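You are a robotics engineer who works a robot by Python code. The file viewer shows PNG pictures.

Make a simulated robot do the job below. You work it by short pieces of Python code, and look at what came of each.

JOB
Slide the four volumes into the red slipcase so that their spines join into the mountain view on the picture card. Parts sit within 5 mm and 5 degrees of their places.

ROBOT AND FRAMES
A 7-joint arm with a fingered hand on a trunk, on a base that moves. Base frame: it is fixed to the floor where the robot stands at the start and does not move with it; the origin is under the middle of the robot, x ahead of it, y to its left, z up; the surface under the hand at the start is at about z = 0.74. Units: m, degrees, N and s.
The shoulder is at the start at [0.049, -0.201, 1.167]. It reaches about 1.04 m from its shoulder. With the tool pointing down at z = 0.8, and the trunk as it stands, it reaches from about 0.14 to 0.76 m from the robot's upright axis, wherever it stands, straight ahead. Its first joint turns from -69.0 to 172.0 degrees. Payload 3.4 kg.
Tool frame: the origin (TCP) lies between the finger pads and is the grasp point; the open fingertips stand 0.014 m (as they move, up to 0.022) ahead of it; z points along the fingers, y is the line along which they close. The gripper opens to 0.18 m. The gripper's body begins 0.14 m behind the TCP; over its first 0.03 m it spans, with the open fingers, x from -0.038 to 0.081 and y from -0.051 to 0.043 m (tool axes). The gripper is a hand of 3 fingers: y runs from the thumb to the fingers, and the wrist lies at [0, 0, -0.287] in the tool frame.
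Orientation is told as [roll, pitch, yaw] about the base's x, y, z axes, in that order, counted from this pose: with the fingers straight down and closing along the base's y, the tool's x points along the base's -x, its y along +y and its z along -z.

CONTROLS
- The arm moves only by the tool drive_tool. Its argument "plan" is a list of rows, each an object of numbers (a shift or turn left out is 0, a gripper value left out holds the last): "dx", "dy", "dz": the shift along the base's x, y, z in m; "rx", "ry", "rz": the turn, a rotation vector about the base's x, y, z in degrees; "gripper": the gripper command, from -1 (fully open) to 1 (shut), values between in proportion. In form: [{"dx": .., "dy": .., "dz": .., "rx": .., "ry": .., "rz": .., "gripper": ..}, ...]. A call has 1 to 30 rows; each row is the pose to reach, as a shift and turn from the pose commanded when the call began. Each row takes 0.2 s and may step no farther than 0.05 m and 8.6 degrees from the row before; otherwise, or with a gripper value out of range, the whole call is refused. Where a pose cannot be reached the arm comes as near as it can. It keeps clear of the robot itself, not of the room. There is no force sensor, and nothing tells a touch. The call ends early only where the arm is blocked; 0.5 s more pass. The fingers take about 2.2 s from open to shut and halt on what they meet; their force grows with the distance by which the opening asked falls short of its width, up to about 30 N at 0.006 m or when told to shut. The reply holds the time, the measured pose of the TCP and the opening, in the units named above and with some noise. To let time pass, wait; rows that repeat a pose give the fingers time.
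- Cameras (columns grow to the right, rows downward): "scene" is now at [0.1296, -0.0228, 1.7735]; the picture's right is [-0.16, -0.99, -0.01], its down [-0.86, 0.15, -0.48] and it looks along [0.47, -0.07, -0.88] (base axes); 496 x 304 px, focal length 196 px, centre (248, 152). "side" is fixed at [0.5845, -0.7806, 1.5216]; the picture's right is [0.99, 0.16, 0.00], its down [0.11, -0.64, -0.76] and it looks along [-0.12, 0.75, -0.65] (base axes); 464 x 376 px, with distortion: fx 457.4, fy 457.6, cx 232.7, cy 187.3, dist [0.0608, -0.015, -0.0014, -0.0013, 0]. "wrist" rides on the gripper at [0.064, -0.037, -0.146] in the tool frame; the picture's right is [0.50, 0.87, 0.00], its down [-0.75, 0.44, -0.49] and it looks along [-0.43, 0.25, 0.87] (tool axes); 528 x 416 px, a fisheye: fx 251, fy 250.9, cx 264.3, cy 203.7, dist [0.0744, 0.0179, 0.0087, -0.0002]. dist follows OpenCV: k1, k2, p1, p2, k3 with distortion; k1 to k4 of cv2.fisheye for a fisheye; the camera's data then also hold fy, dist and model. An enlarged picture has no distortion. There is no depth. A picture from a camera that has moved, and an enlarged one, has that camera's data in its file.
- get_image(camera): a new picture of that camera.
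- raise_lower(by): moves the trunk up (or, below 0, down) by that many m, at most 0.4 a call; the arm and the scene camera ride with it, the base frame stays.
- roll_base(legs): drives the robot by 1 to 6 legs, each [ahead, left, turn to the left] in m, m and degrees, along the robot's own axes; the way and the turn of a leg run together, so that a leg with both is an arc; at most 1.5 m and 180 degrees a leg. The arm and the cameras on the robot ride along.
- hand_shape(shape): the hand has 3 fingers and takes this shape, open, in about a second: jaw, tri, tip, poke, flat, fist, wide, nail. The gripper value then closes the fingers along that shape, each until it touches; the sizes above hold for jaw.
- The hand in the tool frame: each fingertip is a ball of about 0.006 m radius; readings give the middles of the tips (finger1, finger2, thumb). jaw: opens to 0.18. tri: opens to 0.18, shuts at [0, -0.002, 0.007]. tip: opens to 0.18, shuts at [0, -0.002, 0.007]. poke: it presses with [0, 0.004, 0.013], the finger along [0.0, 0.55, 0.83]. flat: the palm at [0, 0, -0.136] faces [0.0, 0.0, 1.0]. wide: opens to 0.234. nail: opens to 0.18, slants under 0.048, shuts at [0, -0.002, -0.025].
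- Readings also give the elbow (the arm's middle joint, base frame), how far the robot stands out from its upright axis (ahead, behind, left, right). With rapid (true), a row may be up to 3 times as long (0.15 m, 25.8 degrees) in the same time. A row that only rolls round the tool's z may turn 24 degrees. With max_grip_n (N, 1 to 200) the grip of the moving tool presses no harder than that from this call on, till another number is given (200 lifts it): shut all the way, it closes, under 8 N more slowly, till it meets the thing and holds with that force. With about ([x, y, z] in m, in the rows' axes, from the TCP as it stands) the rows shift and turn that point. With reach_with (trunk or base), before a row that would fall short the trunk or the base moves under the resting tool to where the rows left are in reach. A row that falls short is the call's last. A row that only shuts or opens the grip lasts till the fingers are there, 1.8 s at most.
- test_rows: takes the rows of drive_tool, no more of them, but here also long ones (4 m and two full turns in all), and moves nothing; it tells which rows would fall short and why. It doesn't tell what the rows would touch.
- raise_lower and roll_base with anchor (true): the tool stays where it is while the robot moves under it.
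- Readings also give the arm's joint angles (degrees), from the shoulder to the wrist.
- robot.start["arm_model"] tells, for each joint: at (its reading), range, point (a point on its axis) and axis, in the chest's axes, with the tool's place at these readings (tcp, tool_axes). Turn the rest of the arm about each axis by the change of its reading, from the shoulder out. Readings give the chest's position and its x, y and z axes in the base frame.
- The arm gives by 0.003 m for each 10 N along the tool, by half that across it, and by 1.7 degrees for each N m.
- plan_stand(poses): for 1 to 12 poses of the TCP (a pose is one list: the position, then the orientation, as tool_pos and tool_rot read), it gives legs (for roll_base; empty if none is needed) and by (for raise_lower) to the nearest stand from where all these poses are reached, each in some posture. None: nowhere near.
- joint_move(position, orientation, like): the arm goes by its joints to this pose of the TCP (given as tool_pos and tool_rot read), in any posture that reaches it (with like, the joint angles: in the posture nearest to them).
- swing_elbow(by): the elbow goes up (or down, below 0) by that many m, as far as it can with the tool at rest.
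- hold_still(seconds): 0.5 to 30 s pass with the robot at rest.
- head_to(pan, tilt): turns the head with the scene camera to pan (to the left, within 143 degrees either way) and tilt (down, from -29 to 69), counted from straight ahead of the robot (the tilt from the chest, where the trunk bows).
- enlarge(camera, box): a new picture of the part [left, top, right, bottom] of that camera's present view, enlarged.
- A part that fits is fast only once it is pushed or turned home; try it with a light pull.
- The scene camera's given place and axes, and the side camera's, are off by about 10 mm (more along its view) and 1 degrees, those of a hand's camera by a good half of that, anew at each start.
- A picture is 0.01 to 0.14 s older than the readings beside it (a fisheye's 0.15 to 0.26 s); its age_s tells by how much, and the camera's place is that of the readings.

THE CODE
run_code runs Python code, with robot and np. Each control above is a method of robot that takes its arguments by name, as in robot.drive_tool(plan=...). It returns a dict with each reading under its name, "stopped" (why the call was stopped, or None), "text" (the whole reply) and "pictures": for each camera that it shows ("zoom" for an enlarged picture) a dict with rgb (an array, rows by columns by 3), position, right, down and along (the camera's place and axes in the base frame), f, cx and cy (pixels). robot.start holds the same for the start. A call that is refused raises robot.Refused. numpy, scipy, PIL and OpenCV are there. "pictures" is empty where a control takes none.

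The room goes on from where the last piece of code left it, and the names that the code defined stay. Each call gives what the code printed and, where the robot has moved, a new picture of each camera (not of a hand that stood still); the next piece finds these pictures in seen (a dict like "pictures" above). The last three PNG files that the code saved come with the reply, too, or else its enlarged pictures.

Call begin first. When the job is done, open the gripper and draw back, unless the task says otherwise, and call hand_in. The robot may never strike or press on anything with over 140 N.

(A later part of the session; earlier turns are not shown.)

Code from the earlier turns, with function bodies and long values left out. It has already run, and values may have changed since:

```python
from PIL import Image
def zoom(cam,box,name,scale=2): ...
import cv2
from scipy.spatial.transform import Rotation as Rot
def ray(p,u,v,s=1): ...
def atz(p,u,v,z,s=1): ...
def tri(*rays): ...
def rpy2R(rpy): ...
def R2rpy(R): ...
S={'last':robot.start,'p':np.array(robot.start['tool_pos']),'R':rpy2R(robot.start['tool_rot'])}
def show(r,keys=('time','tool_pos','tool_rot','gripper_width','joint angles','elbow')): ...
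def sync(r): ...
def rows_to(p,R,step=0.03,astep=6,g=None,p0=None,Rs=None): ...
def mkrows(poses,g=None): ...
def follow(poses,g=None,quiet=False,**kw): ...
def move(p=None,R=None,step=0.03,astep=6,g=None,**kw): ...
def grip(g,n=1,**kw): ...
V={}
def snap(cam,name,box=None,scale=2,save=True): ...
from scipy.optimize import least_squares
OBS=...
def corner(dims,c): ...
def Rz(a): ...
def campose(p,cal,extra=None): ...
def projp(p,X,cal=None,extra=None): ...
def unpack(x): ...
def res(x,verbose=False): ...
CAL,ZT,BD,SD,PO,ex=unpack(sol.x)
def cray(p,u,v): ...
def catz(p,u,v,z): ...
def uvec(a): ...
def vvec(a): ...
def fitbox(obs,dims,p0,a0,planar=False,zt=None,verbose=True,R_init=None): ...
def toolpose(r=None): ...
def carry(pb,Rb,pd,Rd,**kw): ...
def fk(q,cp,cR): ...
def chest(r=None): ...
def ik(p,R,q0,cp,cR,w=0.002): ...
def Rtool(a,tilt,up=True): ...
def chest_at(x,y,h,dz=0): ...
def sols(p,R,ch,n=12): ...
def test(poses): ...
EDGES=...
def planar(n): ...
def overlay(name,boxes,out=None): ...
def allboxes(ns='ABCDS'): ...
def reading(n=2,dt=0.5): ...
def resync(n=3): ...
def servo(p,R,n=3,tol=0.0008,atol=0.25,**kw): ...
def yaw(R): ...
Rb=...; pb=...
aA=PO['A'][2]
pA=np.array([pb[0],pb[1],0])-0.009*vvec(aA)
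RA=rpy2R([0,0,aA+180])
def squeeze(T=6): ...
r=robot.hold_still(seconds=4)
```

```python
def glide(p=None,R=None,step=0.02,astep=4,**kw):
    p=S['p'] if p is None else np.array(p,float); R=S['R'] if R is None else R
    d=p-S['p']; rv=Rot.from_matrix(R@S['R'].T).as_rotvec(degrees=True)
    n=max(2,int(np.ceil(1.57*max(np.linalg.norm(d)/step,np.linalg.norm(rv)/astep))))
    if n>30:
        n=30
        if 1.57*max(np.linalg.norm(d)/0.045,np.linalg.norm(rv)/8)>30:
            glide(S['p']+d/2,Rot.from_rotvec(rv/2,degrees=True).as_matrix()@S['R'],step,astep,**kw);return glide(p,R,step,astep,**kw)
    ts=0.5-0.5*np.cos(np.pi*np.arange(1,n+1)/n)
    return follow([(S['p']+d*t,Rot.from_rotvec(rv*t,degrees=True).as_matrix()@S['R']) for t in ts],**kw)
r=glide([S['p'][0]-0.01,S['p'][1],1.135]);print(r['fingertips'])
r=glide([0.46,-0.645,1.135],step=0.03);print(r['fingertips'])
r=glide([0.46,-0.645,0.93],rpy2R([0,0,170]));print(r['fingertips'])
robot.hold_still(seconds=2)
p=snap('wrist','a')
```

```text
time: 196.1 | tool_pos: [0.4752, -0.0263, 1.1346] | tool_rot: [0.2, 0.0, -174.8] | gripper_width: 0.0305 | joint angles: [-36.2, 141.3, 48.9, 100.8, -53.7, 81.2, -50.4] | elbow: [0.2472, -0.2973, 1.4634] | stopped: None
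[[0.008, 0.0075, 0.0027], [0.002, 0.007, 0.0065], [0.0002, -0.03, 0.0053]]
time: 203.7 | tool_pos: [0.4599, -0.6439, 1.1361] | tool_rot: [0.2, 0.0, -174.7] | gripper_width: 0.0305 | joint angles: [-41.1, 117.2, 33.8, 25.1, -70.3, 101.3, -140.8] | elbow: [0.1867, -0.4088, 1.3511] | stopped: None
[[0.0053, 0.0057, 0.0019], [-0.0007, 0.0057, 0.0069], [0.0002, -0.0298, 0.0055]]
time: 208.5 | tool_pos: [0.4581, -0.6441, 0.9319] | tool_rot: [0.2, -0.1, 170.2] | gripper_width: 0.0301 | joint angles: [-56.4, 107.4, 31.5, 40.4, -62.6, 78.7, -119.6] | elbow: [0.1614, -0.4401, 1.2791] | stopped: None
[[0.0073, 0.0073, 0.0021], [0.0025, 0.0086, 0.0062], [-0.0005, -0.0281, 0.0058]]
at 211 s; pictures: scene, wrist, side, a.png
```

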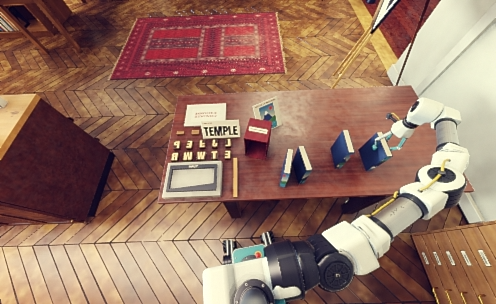

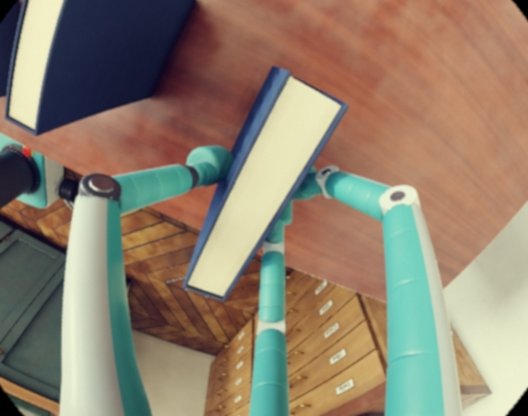

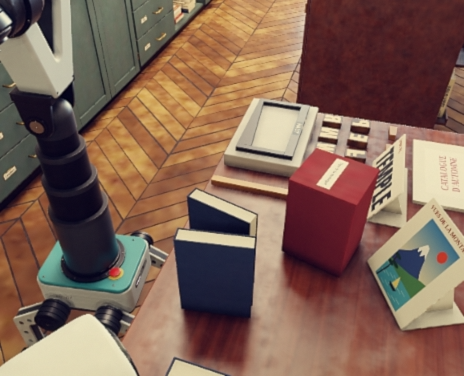

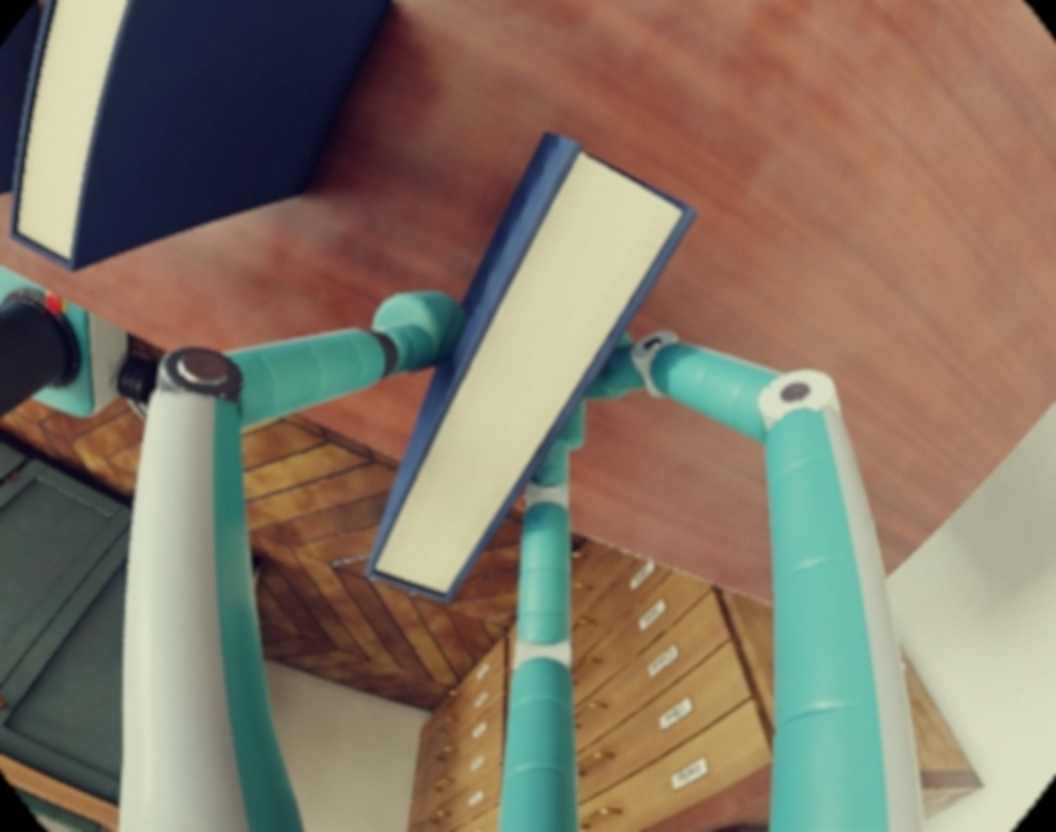

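```python
pb,Rb=fitbox({'a':dict(flt=(580,143),frt=(697,211),nlt=(366,575),nrt=(448,603),flb=(547,130))},BD,[0.46,-0.64,0.77],-10)
r=carry(pb,Rb,[0.42,-0.65,0.752],Rz(-12),step=0.006,astep=1)
r=move(S['p']+[0,0,-0.0105],step=0.002)
p=snap('wrist','a')
def release(gs=(0.7,0.55,0.45,0.3,0.1)):
    for g in gs: r=grip(g)
release()
p=snap('wrist','b')
```

```text
pos(bottom centre) [ 0.4674 -0.6337  0.7735] rpy [ 0.35 -2.5  -6.12] rms 1.12 max 2.2
time: 212.8 | tool_pos: [0.4181, -0.6607, 0.9069] | tool_rot: [0.5, -2.7, 164.1] | gripper_width: 0.0301 | joint angles: [-53.6, 105.9, 22.4, 40.9, -59.2, 77.3, -116.5] | elbow: [0.147, -0.4435, 1.2768] | stopped: None
time: 214.4 | tool_pos: [0.4172, -0.6599, 0.902] | tool_rot: [0.5, -2.7, 164.1] | gripper_width: 0.0302 | joint angles: [-55.5, 106.1, 22.6, 40.2, -57.8, 76.5, -117.1] | elbow: [0.1486, -0.445, 1.2724] | stopped: None
grip 0.03 [[0.0079, 0.0077, 0.0029], [0.0025, 0.0083, 0.0067], [0.0006, -0.0291, 0.0053]] None
grip 0.0437 [[0.021, 0.0124, 0.0058], [-0.0208, 0.0133, 0.0075], [-0.0002, -0.0301, 0.0072]] None
grip 0.05 [[0.0264, 0.0148, 0.007], [-0.0274, 0.0151, 0.0066], [-0.0007, -0.0326, 0.0067]] None
grip 0.064 [[0.0325, 0.0194, 0.0064], [-0.0332, 0.0192, 0.0077], [-0.0001, -0.0395, 0.0069]] None
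grip 0.0805 [[0.0412, 0.0229, 0.0064], [-0.0404, 0.0229, 0.007], [0.0001, -0.0469, 0.0067]] None
at 219 s; pictures: scene, wrist, side, a.png, b.png
```

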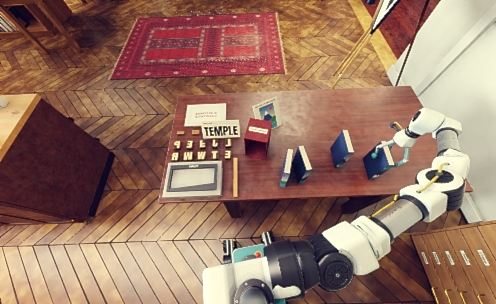

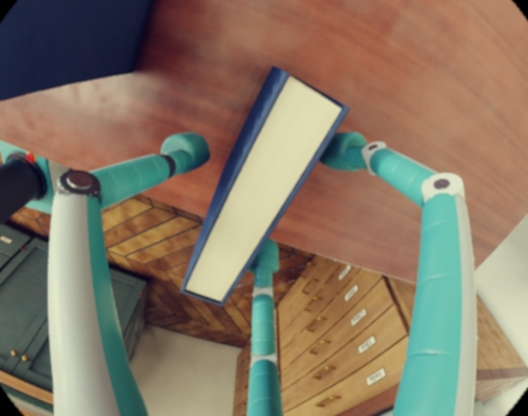

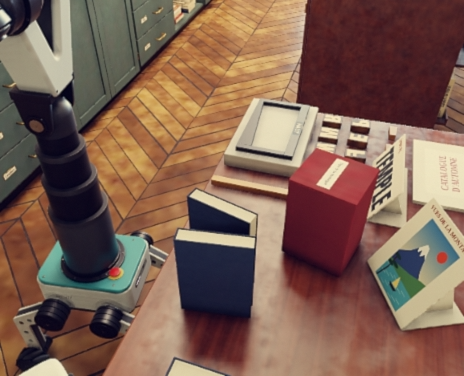

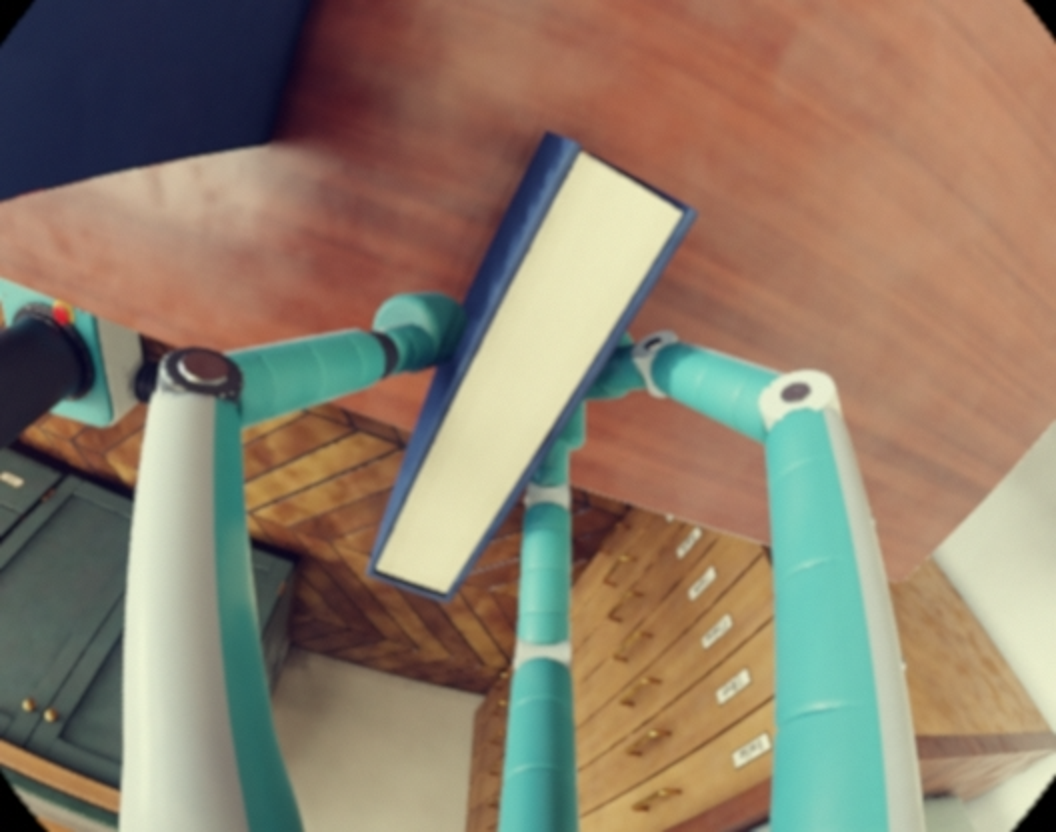

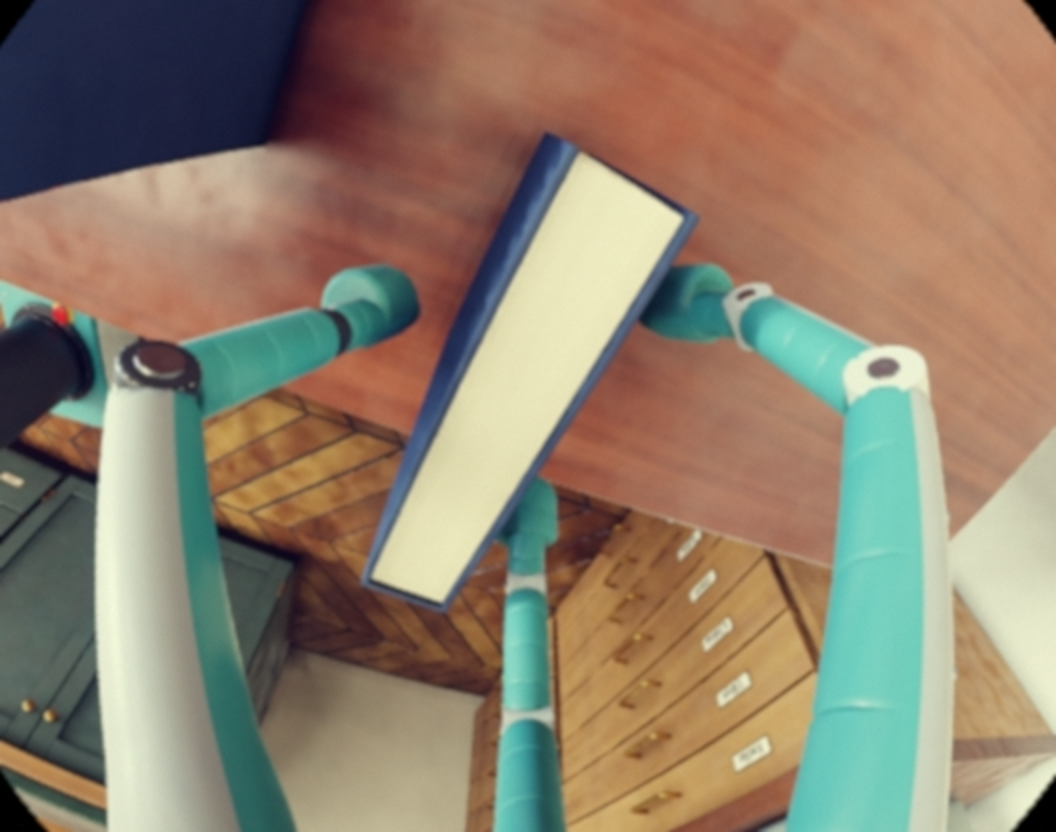

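```python
pb,Rb=fitbox({'b':dict(flt=(578,146),frt=(700,217),nlt=(360,584),nrt=(446,613),flb=(546,131))},BD,[0.42,-0.65,0.75],-12,planar=True)
PO['A']=np.array([pb[0],pb[1],yaw(Rb)])
r=glide(S['p']+[0,0,0.12])
r=glide([0.42,-0.55,1.10],step=0.03)
for st in ((-0.2,-0.1,-10,0),(-0.3,-0.25,-12,0),(-0.25,-0.1,-12,-0.1)):
    print(st);ch=chest_at(*st)
    for q0 in ([50,90,-110,90,-70,-60,80],[40,60,-60,90,-60,-50,80],[20,40,-20,90,-90,-30,80],[-10,20,20,90,-120,30,80]):
        q,e=ik(np.array([0.42,-0.65,0.845]),Rtool(-12,0,False),np.array(q0,float),*ch);print(q.round(0),round(e,3),fk(q,*ch)[2][3].round(2))
```

```text
pos(bottom centre) [ 0.4215 -0.6498  0.7442] rpy [  0.     0.   -12.04] rms 1.56 max 2.8
time: 221.5 | tool_pos: [0.4166, -0.6611, 1.0183] | tool_rot: [0.4, -2.7, 164.0] | gripper_width: 0.0805 | joint angles: [-38.3, 108.6, 18.6, 38.1, -64.8, 89.1, -117.1] | elbow: [0.1404, -0.4384, 1.3199] | stopped: None
time: 224.4 | tool_pos: [0.4184, -0.5496, 1.1011] | tool_rot: [0.7, -2.6, 164.2] | gripper_width: 0.0805 | joint angles: [-10.8, 106.0, 14.9, 63.5, -77.7, 100.3, -95.9] | elbow: [0.0912, -0.4476, 1.3374] | stopped: None
(-0.2, -0.1, -10, 0)
[  62.   71. -104.   88.  -68.  -51.   67.] 0.0 [-0.12 -0.68  1.08]
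[ 36.  70. -69.  88. -75. -42.  63.] 0.0 [-0.15 -0.67  1.03]
[  6.  56. -22.  87. -91. -22.  58.] 0.001 [-0.2  -0.62  0.94]
[   1.   41.    2.   90. -131.   -3.   83.] 0.001 [-0.22 -0.56  0.88]
(-0.3, -0.25, -12, 0)
[  66.   49. -105.   86.  -50.  -57.   46.] 0.001 [-0.11 -0.77  1.02]
[ 46.  47. -75.  85. -58. -47.  36.] 0.001 [-0.16 -0.76  0.96]
[ 26.  37. -42.  85. -67. -31.  22.] 0.002 [-0.2  -0.7   0.87]
[  15.   10.    4.   88. -143.    9.   63.] 0.0 [-0.21 -0.54  0.8 ]
(-0.25, -0.1, -12, -0.1)
[  73.   70. -101.   92.  -58.  -40.   55.] 0.001 [-0.17 -0.68  1.  ]
[ 47.  68. -68.  92. -60. -33.  47.] 0.001 [-0.19 -0.67  0.95]
[ 28.  61. -41.  92. -60. -25.  35.] 0.003 [-0.21 -0.65  0.89]
[  15.   30.   10.   93. -127.   18.   67.] 0.001 [-0.2  -0.52  0.75]
at 224 s; pictures: scene, wrist, side
```

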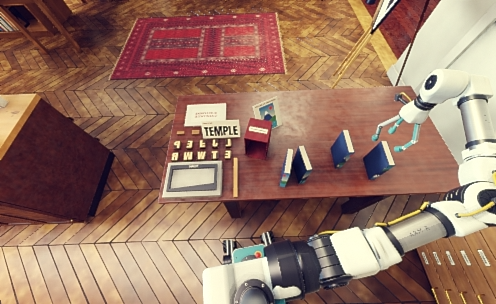

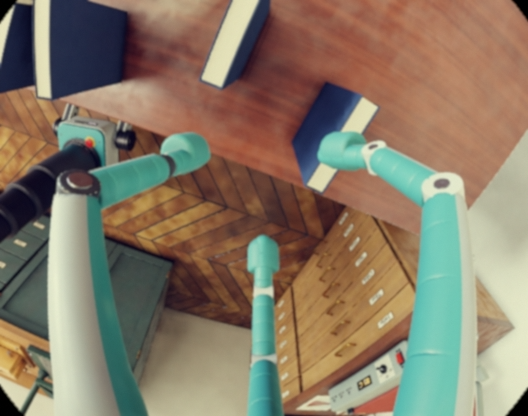

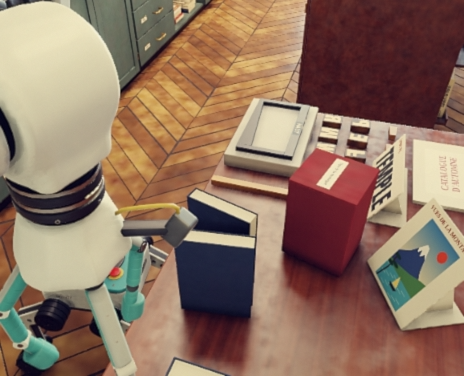

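```python
r=glide([0.42,-0.33,1.12],step=0.03)
def goto(x,y,h):
    x0,y0,h0=S['last']['robot x, y, heading']
    d=Rz(-h0)@np.array([x-x0,y-y0,0])
    r=robot.roll_base(legs=[[float(d[0]),float(d[1]),0],[0,0,float(h-h0)]] if abs(h-h0)>1 else [[float(d[0]),float(d[1]),0]])
    print(r['stopped'],r['robot x, y, heading']);robot.hold_still(seconds=2);resync();show(S['last']);print(S['last']['robot x, y, heading'])
goto(-0.2,-0.1,-10)
r=robot.raise_lower(by=-0.06);robot.hold_still(seconds=2);resync()
aA=PO['A'][2]
pre=np.array([PO['A'][0],PO['A'][1],0.98])-0.2*uvec(aA)
q,e=ik(pre,Rtool(aA,0,False),np.array([62,71,-104,88,-68,-51,67.]),*chest());print(q,e,fk(q,*chest())[2][3],pre,R2rpy(Rtool(aA,0,False)))
```

```text
time: 227.4 | tool_pos: [0.4188, -0.3292, 1.1209] | tool_rot: [0.7, -2.6, 164.2] | gripper_width: 0.081 | joint angles: [-8.9, 111.2, 18.9, 95.9, -68.3, 96.7, -61.7] | elbow: [0.0917, -0.4295, 1.3701] | stopped: None
None [-0.2051, -0.0936, -9.9]
time: 234.6 | tool_pos: [0.1337, -0.6064, 1.1213] | tool_rot: [0.8, -2.6, 154.4] | gripper_width: 0.081 | joint angles: [-8.9, 111.3, 18.9, 96.4, -68.2, 96.7, -61.3] | elbow: [-0.208, -0.6588, 1.374] | stopped: None
[-0.2025, -0.0965, -9.7]
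solution.py:74: UserWarning: Gimbal lock detected. Setting third angle to zero since it is not possible to uniquely determine all angles.
[  59.6673  103.7646 -104.5365  125.4894  -72.7006  -53.0426   59.9626] 0.0005318449227781015 [-0.3069 -0.6682  1.2028] [ 0.2259 -0.608   0.98  ] [-12.0439 -90.       0.    ]
at 240 s; pictures: scene, wrist, side
```

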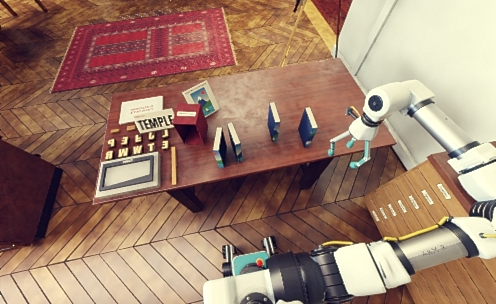

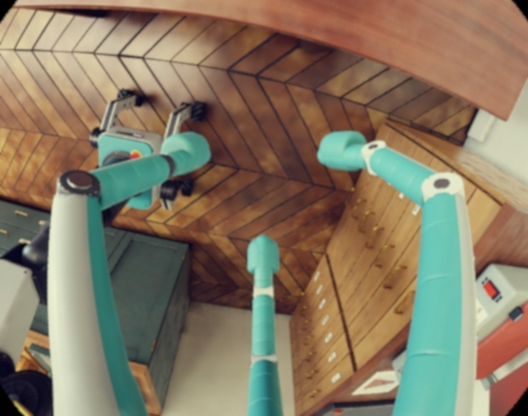

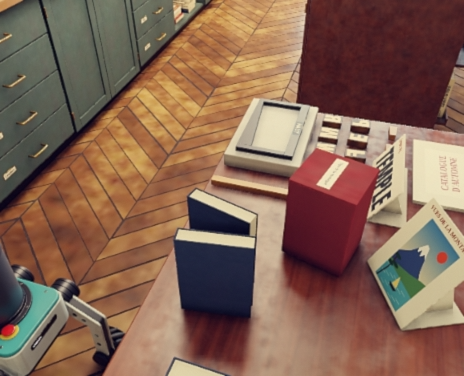

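```python
import warnings;warnings.filterwarnings('ignore')
pre=np.array([0.26,-0.61,1.10]);Rh=Rtool(aA,0,False)
ch=chest()
q,e=ik(pre,Rh,np.array([62,71,-104,88,-68,-51,67.]),*ch);print(q,e)
qn=np.array(S['last']['joint angles'])
for t in np.linspace(0,1,9):
    p_,R_,pts=fk(qn+(q-qn)*t,*ch);print(p_.round(2),pts[3].round(2),pts[6].round(2))
try:
    r=robot.joint_move(position=pre.tolist(),orientation=R2rpy(Rh).tolist(),like=q.tolist());print(r['text'])
    robot.hold_still(seconds=1);resync();print(Rot.from_matrix(S['R']@Rh.T).as_rotvec(degrees=True))
except robot.Refused as ex: print('refused',ex)
```

```text
[ 63.5101 110.4245 -88.5747 132.8959 -53.7908 -38.7402  48.7072] 0.0011539456690960413
[ 0.13 -0.61  1.07] [-0.21 -0.65  1.33] [ 0.14 -0.61  1.3 ]
[ 0.17 -0.6   1.04] [-0.23 -0.65  1.33] [ 0.13 -0.61  1.26]
[ 0.21 -0.59  1.02] [-0.25 -0.65  1.32] [ 0.12 -0.61  1.23]
[ 0.24 -0.58  1.01] [-0.27 -0.65  1.31] [ 0.11 -0.61  1.2 ]
[ 0.26 -0.57  1.02] [-0.29 -0.65  1.3 ] [ 0.1  -0.61  1.18]
[ 0.28 -0.57  1.03] [-0.3  -0.65  1.28] [ 0.08 -0.6   1.15]
[ 0.29 -0.58  1.05] [-0.32 -0.65  1.27] [ 0.07 -0.59  1.13]
[ 0.28 -0.59  1.08] [-0.33 -0.65  1.25] [ 0.05 -0.58  1.11]
[ 0.26 -0.61  1.1 ] [-0.34 -0.65  1.23] [ 0.03 -0.56  1.1 ]
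time: 244.2
tool_pos: [0.2604, -0.6096, 1.1004]
tool_rot: [68.8, -89.8, -80.8]
gripper_width: 0.081
shape: jaw
fingertips: [[0.0412, 0.0229, 0.0064], [-0.0405, 0.0228, 0.0077], [0.0001, -0.0469, 0.0067]]
joint angles: [60.9, 110.2, -86.3, 133.8, -52.7, -39.9, 47.9]
elbow: [-0.3355, -0.6531, 1.2337]
trunk travel left (down, up): [-0.28, 0.262]
robot x, y, heading: [-0.1994, -0.0957, -9.7]
stands out: [0.559, 0.272, 0.27, 0.649]
chest position: [-0.1739, -0.108, 1.1757]
chest axes: [[0.9815, -0.1692, -0.0895], [0.1705, 0.9853, 0.006], [0.0872, -0.0211, 0.996]]
head pan, tilt: [-9.5, 61.2]
[0.2959 0.0495 0.0106]
at 247 s; pictures: scene, wrist, side
```

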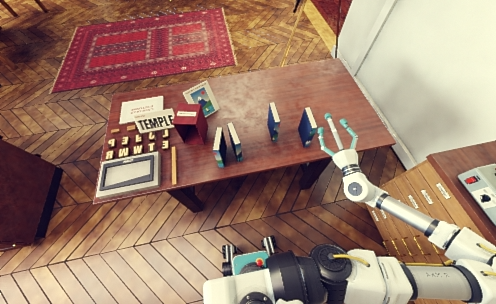

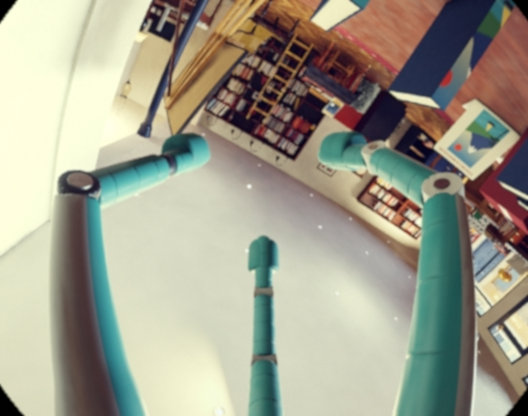

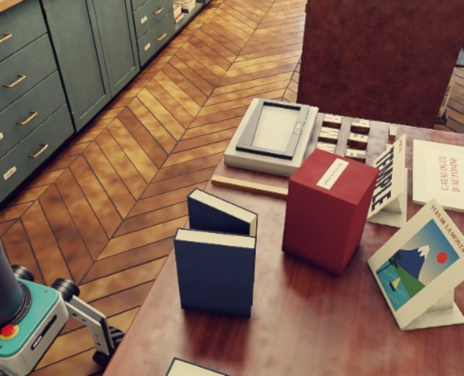

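```python
pre=np.array([PO['A'][0],PO['A'][1],0.86])-0.18*uvec(aA)
r=glide(pre,Rh)
r=servo(pre,Rh)
p=snap('wrist','f1');overlay('f1',allboxes())
p=snap('wrist','f1z',[150,40,400,330],save=True)
Rmid=Rot.from_rotvec(uvec(aA)*-90,degrees=True).as_matrix()@Rh
Rup=Rtool(aA,0,True)
r=glide(pre,Rmid,astep=8);r=glide(pre,Rup,astep=8)
r=servo(pre,Rup)
p=snap('wrist','f2z',[150,40,400,330],save=True)
```

```text
time: 250.9 | tool_pos: [0.2438, -0.6118, 0.8605] | tool_rot: [-36.1, -89.9, 24.2] | gripper_width: 0.081 | joint angles: [47.5, 87.2, -103.7, 110.1, -75.3, -64.8, 63.2] | elbow: [-0.2269, -0.6849, 1.133] | stopped: None
time: 256.1 | tool_pos: [0.2466, -0.6119, 0.8611] | tool_rot: [11.9, -89.6, -23.8] | gripper_width: 0.081 | joint angles: [47.4, 87.4, -103.5, 110.2, -75.2, -64.4, 63.3] | elbow: [-0.2277, -0.6846, 1.135] | stopped: None
time: 260.3 | tool_pos: [0.2463, -0.6126, 0.8618] | tool_rot: [-89.6, 0.0, 77.8] | gripper_width: 0.081 | joint angles: [44.3, 87.4, -100.1, 110.4, -74.7, -64.4, -27.5] | elbow: [-0.227, -0.6848, 1.1357] | stopped: None
time: 264.2 | tool_pos: [0.2461, -0.6123, 0.8613] | tool_rot: [169.2, 89.6, -23.2] | gripper_width: 0.081 | joint angles: [41.1, 86.8, -97.2, 109.8, -75.3, -65.2, -117.1] | elbow: [-0.2283, -0.6838, 1.1292] | stopped: None
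time: 269.5 | tool_pos: [0.2453, -0.6123, 0.8609] | tool_rot: [-162.6, 89.9, 5.0] | gripper_width: 0.081 | joint angles: [41.0, 87.0, -97.1, 110.0, -75.2, -65.0, -117.1] | elbow: [-0.229, -0.6809, 1.1301] | stopped: None
at 269 s; pictures: scene, wrist, side, f1.png, f1z.png, f2z.png
```

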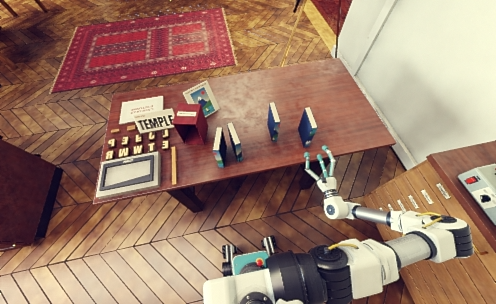

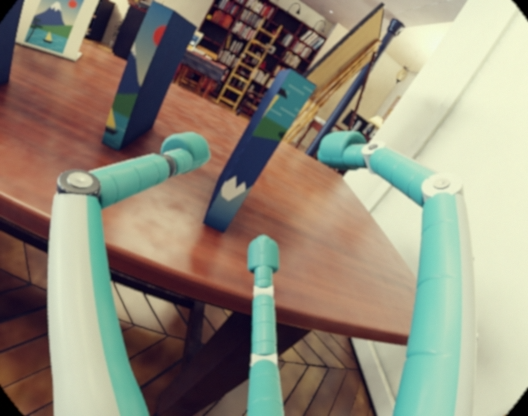

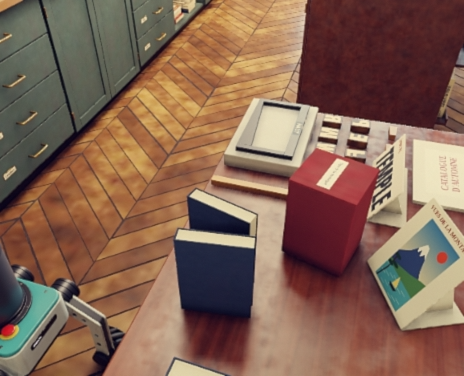

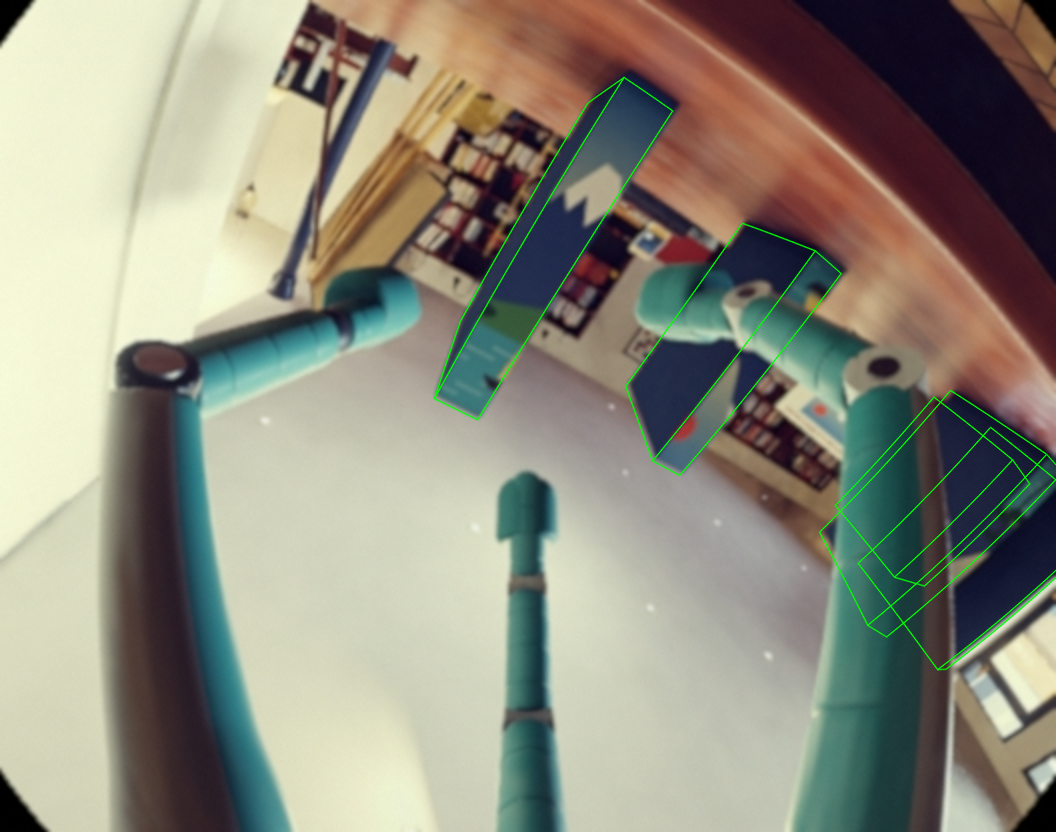

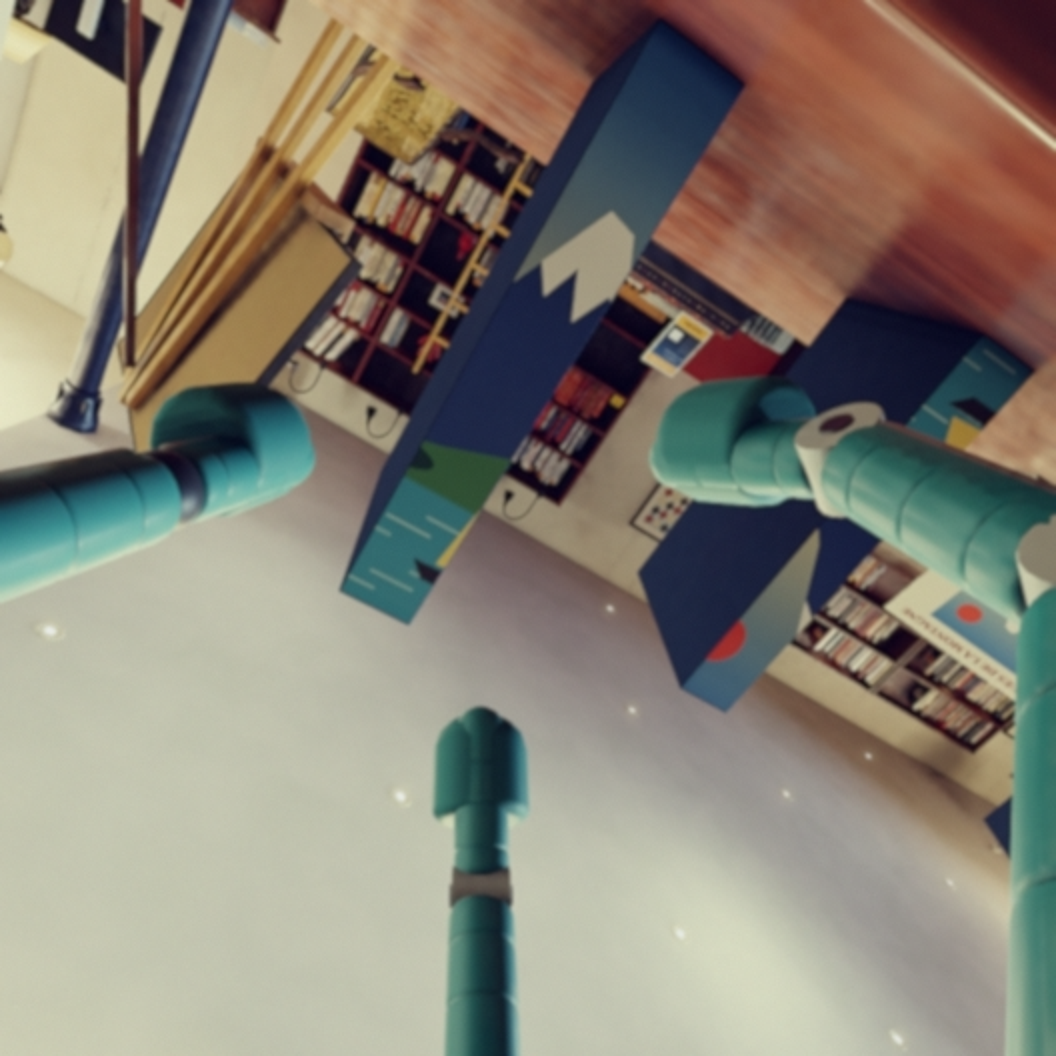

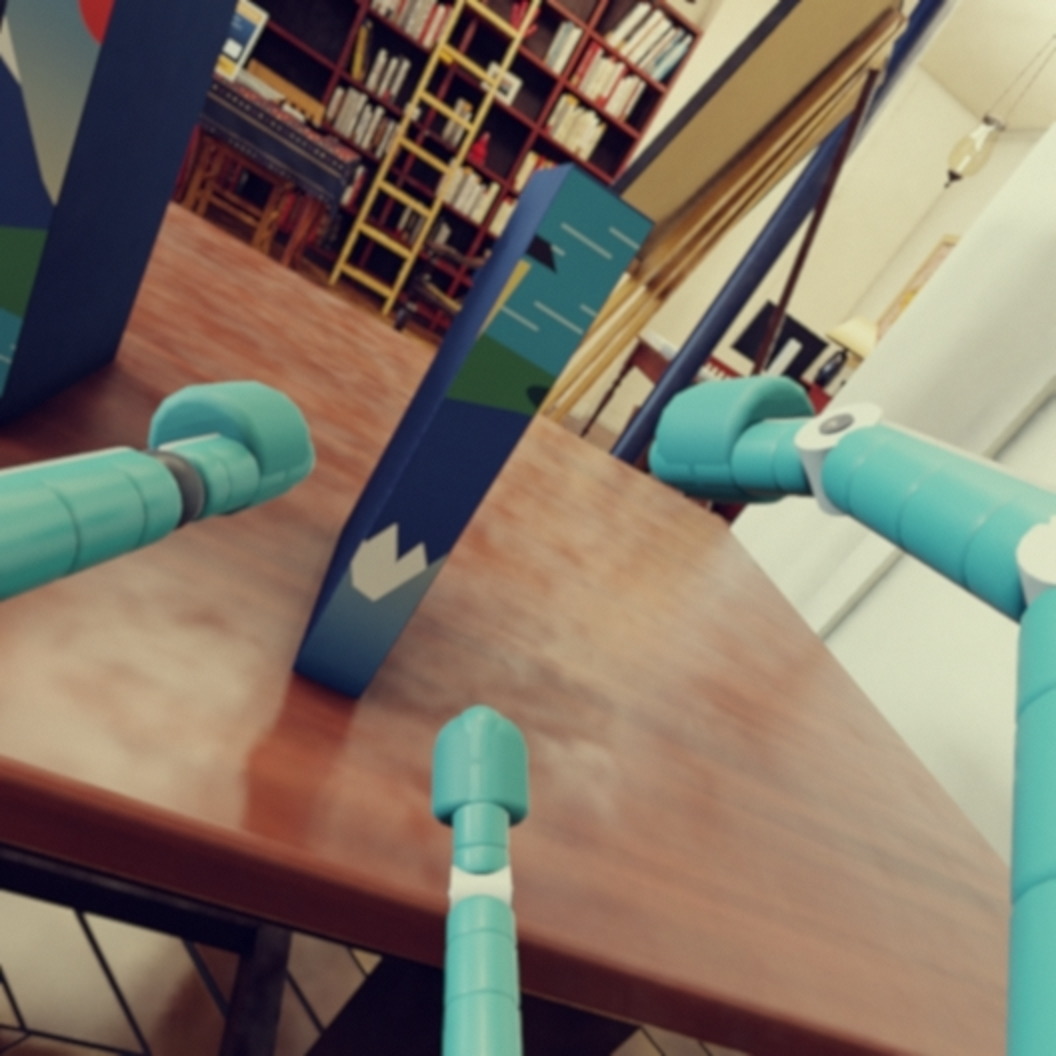

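```python
OBS['f1z']={'A2':dict(nrb=(661,18),nlb=(746,85),nrt=(339,591),nlt=(409,625),frb=(595,80)),'D2':dict(nrb=(978,335),nlb=(1034,372),nrt=(680,687),nlt=(726,713),frt=(639,573),frb=(850,297))}
OBS['f2z']={'A2':dict(nlt=(572,162),nrt=(656,222),nlb=(294,671),nrb=(358,699),flt=(535,172)),'D2':dict(frb=(116,359))}
INIT={'A':[.4833,-.0221,5.35],'B':PO['B'],'C':PO['C'],'D':[.508,-.32,-6.9],'S':PO['S'],'A2':PO['A'],'D2':PO['D']}
def bundle():
    names=list(INIT);views=list(OBS);no=len(names)
    def unpack(x):
        return {'wrist':x[0:6],'scene':x[6:12],'side':x[12:18]},x[18],x[19:22],x[22:25],{n:x[25+3*i:28+3*i] for i,n in enumerate(names)},{v:x[25+3*no+6*i:31+3*no+6*i] for i,v in enumerate(views)}
    def res(x,verbose=False):
        cal,zt,bd,sd,po,ex=unpack(x);out=[]
        for v in views:
            p=V[v];X=[];U=[];L=[]
            for n,cs in OBS[v].items():
                for c,uv in cs.items():
                    X.append(Rz(po[n][2])@corner(sd if n[0]=='S' else bd,c)+[po[n][0],po[n][1],zt]);U.append(uv);L.append(n+c)
            e=projp(p,np.array(X),cal[p['cam']],ex[v])-np.array(U)
            if verbose: print(v,np.sqrt((e**2).mean()).round(2),ex[v].round(4),[(l,ee.round(1)) for l,ee in zip(L,e) if np.abs(ee).max()>3])
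            out.append(e.ravel());out.append(ex[v]/([0.0005]*3+[0.1]*3))
        out.append(cal['wrist']/([0.005]*3+[0.6]*3));out.append(cal['scene']/([0.01]*3+[1]*3));out.append(cal['side']/([0.01]*3+[1]*3))
        return np.concatenate(out)
    x0=np.r_[CAL['wrist'],CAL['scene'],CAL['side'],ZT,BD,SD,np.concatenate([INIT[n] for n in names]),np.zeros(6*len(views))]
    sol=least_squares(res,x0,x_scale='jac',loss='soft_l1',f_scale=2);res(sol.x,True)
    print(np.sqrt(np.diag(np.linalg.inv(sol.jac.T@sol.jac)))[:25])
    return unpack(sol.x)
CAL,ZT,BD,SD,PO2,ex=bundle()
print(CAL);print(ZT,BD,SD);print(PO2)
```

```text
w1 1.4 [-0.0006  0.0001  0.0008 -0.0012  0.0001  0.1485] [('Cnrb', array([ 5.5, -0.2]))]
w2 1.32 [-0.      0.     -0.0004  0.0201  0.0747  0.1094] [('Snlt', array([1. , 3.9]))]
w3 1.25 [ 0.0003 -0.0001  0.0002  0.0099  0.0392  0.0017] [('Anrb', array([0.9, 6.2]))]
w4 1.37 [ 0.0002 -0.     -0.0005 -0.0129  0.0531 -0.1634] [('Dnrb', array([ 3.1, -2.5])), ('Anrt', array([-3.4, -0.6])), ('Sflt', array([2.6, 3.8]))]
z1 0.96 [ 0.0001 -0.     -0.0002 -0.0122  0.0131  0.0375] []
z2 1.53 [-0.0001  0.0001  0.0003  0.0142 -0.0224 -0.0293] [('Sfrb', array([ 0.8, -3.7]))]
z3 1.04 [-0.     -0.      0.      0.0021  0.0063  0.003 ] [('Cfrt', array([-3.5, -0.3]))]
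f1z 1.59 [ 0.      0.0002 -0.0004 -0.1329 -0.0886 -0.1916] [('D2nrb', array([ 5.4, -1.2]))]
f2z 1.24 [ 0.0001 -0.0002  0.0003  0.1287 -0.0665  0.0455] []
[0.0004 0.0006 0.0014 0.0612 0.073  0.0908 0.0015 0.0015 0.0036 0.1051 0.1098 0.1339 0.0018 0.0017 0.0033 0.1355 0.1553 0.1352 0.0008 0.0005 0.0001
 0.0009 0.0006 0.0006 0.0009]
{'wrist': array([-0.0015,  0.0013,  0.0013,  0.5286,  0.6407, -0.1311]), 'scene': array([ 0.003 ,  0.0203,  0.0044,  0.2005, -1.0423,  0.846 ]), 'side': array([-0.0033, -0.0018,  0.0084,  0.2145,  0.6669,  0.3041])}
0.7408695141172861 [0.1391 0.0288 0.1991] [0.1382 0.1266 0.2073]
{'A': array([ 0.4832, -0.022 ,  5.4085]), 'B': array([  0.4657,  -0.1505, -23.0015]), 'C': array([ 0.4688, -0.2362,  0.1629]), 'D': array([ 0.5081, -0.3202, -6.8895]), 'S': array([  0.6748,  -0.0352, -23.6992]), 'A2': array([  0.419 ,  -0.6486, -11.6592]), 'D2': array([ 0.523 , -0.4845, -9.4792])}
at 269 s; pictures: none, as the robot has not moved
```

```python
PO['A']=PO2['A2'];PO['D']=PO2['D2']
for n in 'BCS': PO[n]=PO2[n]
aA=PO['A'][2];Rh=Rtool(aA,0,False)
tgt=np.array([PO['A'][0],PO['A'][1],ZT+0.0995])+0.009*vvec(aA)-0.006*uvec(aA)
r=glide(pre,Rmid,astep=8);r=glide(pre,Rh,astep=8)
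r=servo(tgt-0.11*uvec(aA),Rh,step=0.015)
p=snap('wrist','a');overlay('a',allboxes('AD'))
r=glide(tgt-0.03*uvec(aA),step=0.012)
p=snap('scene','b',[275,90,375,220])
r=servo(tgt,Rh,step=0.008)
p=snap('wrist','c');overlay('c',allboxes('AD'))
```

```text
time: 273.4 | tool_pos: [0.2452, -0.6118, 0.8613] | tool_rot: [-89.8, 0.0, 78.0] | gripper_width: 0.081 | joint angles: [37.1, 87.3, -92.9, 110.2, -75.4, -64.2, -26.9] | elbow: [-0.2303, -0.6829, 1.1348] | stopped: None
time: 277.4 | tool_pos: [0.2452, -0.6137, 0.8617] | tool_rot: [93.0, -89.8, -104.8] | gripper_width: 0.081 | joint angles: [33.4, 87.6, -89.0, 110.0, -75.9, -64.0, 63.5] | elbow: [-0.2314, -0.6823, 1.1326] | stopped: None
time: 283.8 | tool_pos: [0.3054, -0.6148, 0.8396] | tool_rot: [-52.7, -89.8, 41.3] | gripper_width: 0.081 | joint angles: [39.8, 80.0, -89.8, 101.9, -73.7, -58.6, 62.4] | elbow: [-0.2, -0.678, 1.0945] | stopped: None
time: 286.5 | tool_pos: [0.3847, -0.6319, 0.8395] | tool_rot: [-53.6, -89.9, 42.1] | gripper_width: 0.081 | joint angles: [44.1, 73.0, -85.4, 91.8, -72.3, -49.7, 62.9] | elbow: [-0.1583, -0.6714, 1.0645] | stopped: None
time: 292.4 | tool_pos: [0.4158, -0.64, 0.8398] | tool_rot: [-160.2, -89.8, 148.5] | gripper_width: 0.081 | joint angles: [45.6, 69.7, -84.0, 87.0, -72.9, -46.9, 64.0] | elbow: [-0.1415, -0.6654, 1.051] | stopped: None
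at 292 s; pictures: scene, wrist, side, a.png, b.png, c.png
```

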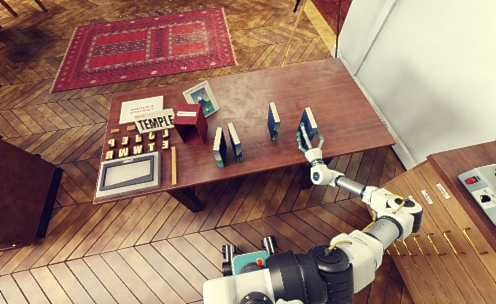

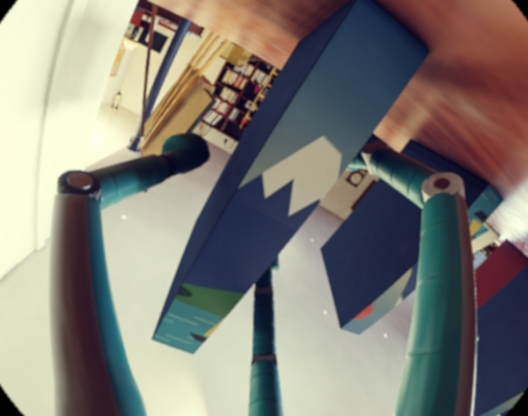

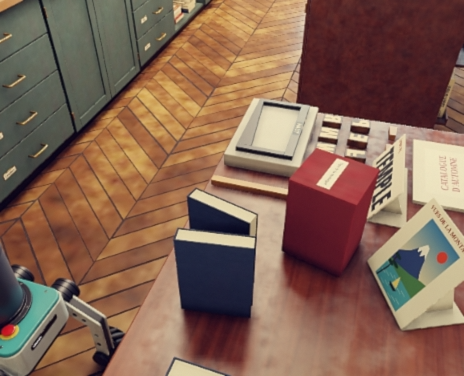

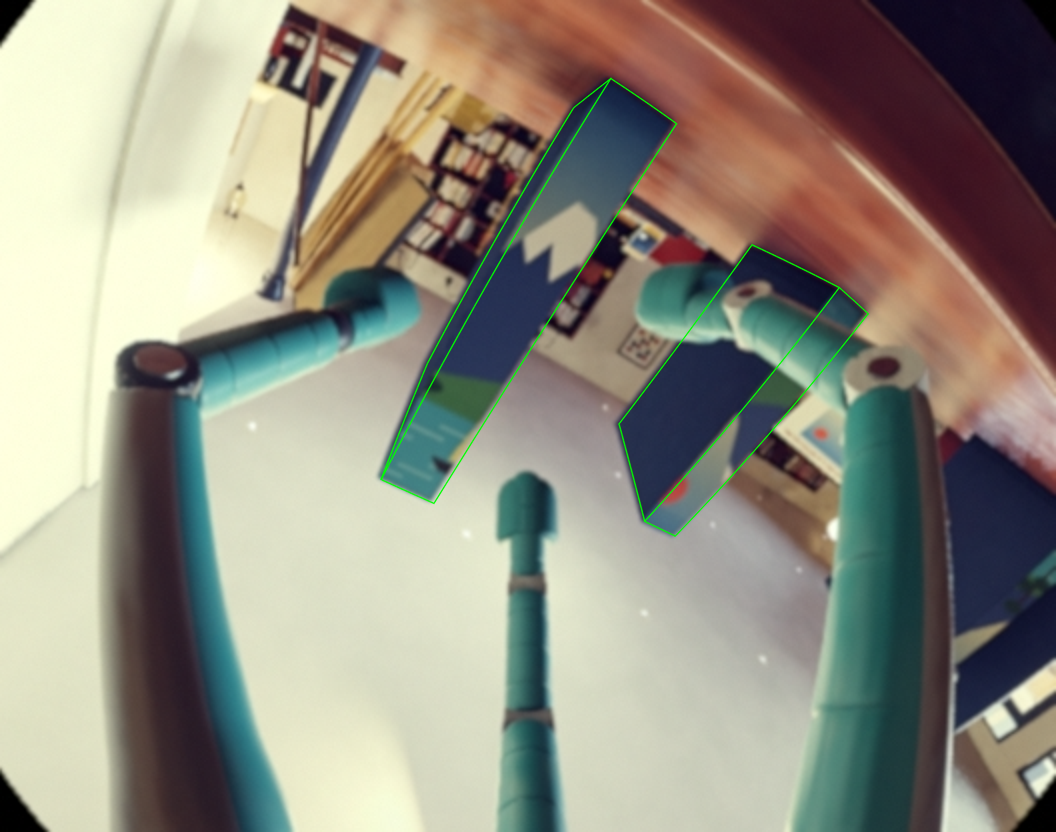

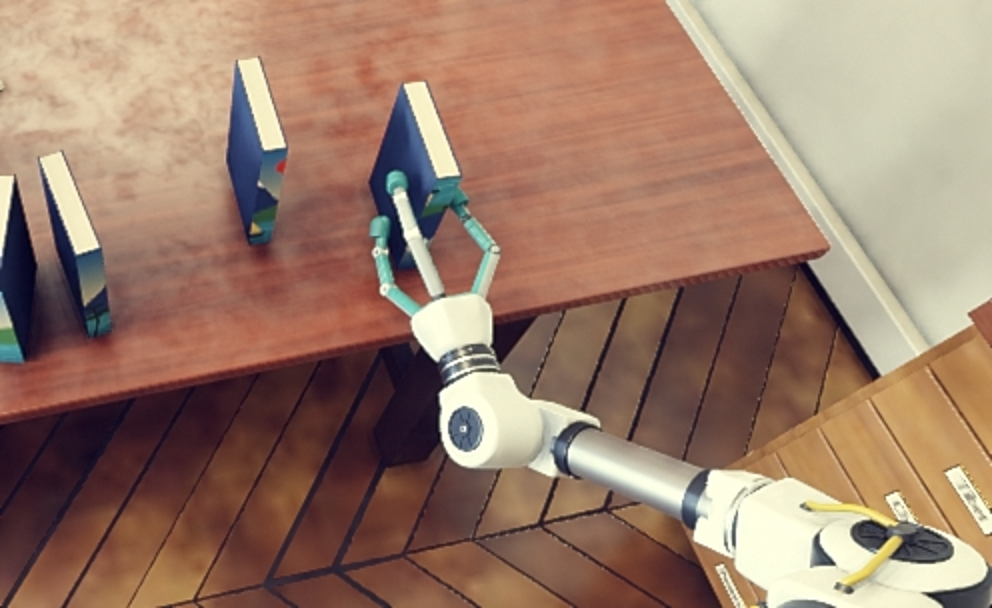

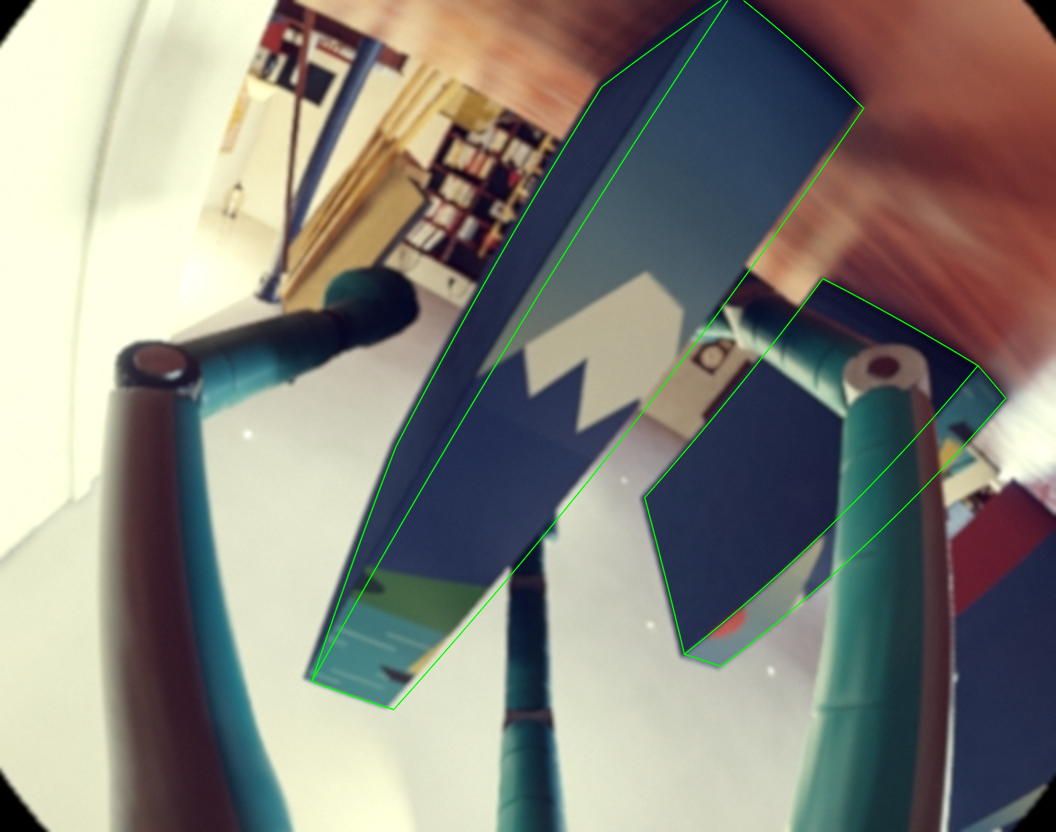

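```python
r=move(S['p']-0.001*vvec(aA))
squeeze(6)
p=snap('wrist','a')
r=move(S['p']+[0,0,0.015],step=0.003);print(r['fingertips'])
r=robot.hold_still(seconds=4);show(r);print(r['fingertips'])
p=snap('wrist','b')
p=snap('scene','c',[275,100,345,175])
```

```text
time: 292.6 | tool_pos: [0.4158, -0.6399, 0.8398] | tool_rot: [-158.5, -89.9, 147.1] | gripper_width: 0.081 | joint angles: [45.6, 69.7, -84.0, 87.0, -72.9, -46.8, 64.1] | elbow: [-0.1415, -0.6654, 1.051] | stopped: None
grip 0.0499 [[0.0266, 0.0164, 0.0071], [-0.0265, 0.0159, 0.0068], [0.0001, -0.031, 0.0072]] None
grip 0.0334 [[0.0114, 0.0092, 0.0079], [-0.0159, 0.0103, 0.0065], [0.0003, -0.032, 0.0081]] None
0.0302 [[0.0009, 0.0067, 0.0059], [-0.0065, 0.0068, 0.0032], [0.0004, -0.03, 0.0062]]
0.0302 [[0.0009, 0.0067, 0.0059], [-0.0065, 0.0068, 0.0032], [0.0004, -0.03, 0.0062]]
0.0304 [[0.001, 0.0053, 0.006], [-0.0065, 0.0068, 0.0032], [0.0008, -0.0301, 0.0057]]
time: 303.0 | tool_pos: [0.4153, -0.6402, 0.853] | tool_rot: [-26.9, -89.7, 15.6] | gripper_width: 0.0315 | joint angles: [46.0, 71.4, -83.3, 89.5, -71.2, -45.7, 62.1] | elbow: [-0.1479, -0.6702, 1.0611] | stopped: None
[[0.0054, 0.0039, 0.0067], [0.0, 0.0045, 0.0022], [-0.0002, -0.032, 0.0064]]
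time: 307.0 | tool_pos: [0.4152, -0.6401, 0.8529] | tool_rot: [-31.0, -89.7, 19.8] | gripper_width: 0.031 | joint angles: [46.0, 71.4, -83.3, 89.5, -71.3, -45.7, 62.2] | elbow: [-0.1479, -0.6702, 1.0611] | stopped: None
[[0.0054, 0.0039, 0.0067], [0.0, 0.0045, 0.0022], [-0.0002, -0.032, 0.0064]]
at 307 s; pictures: scene, wrist, side, a.png, b.png, c.png
```

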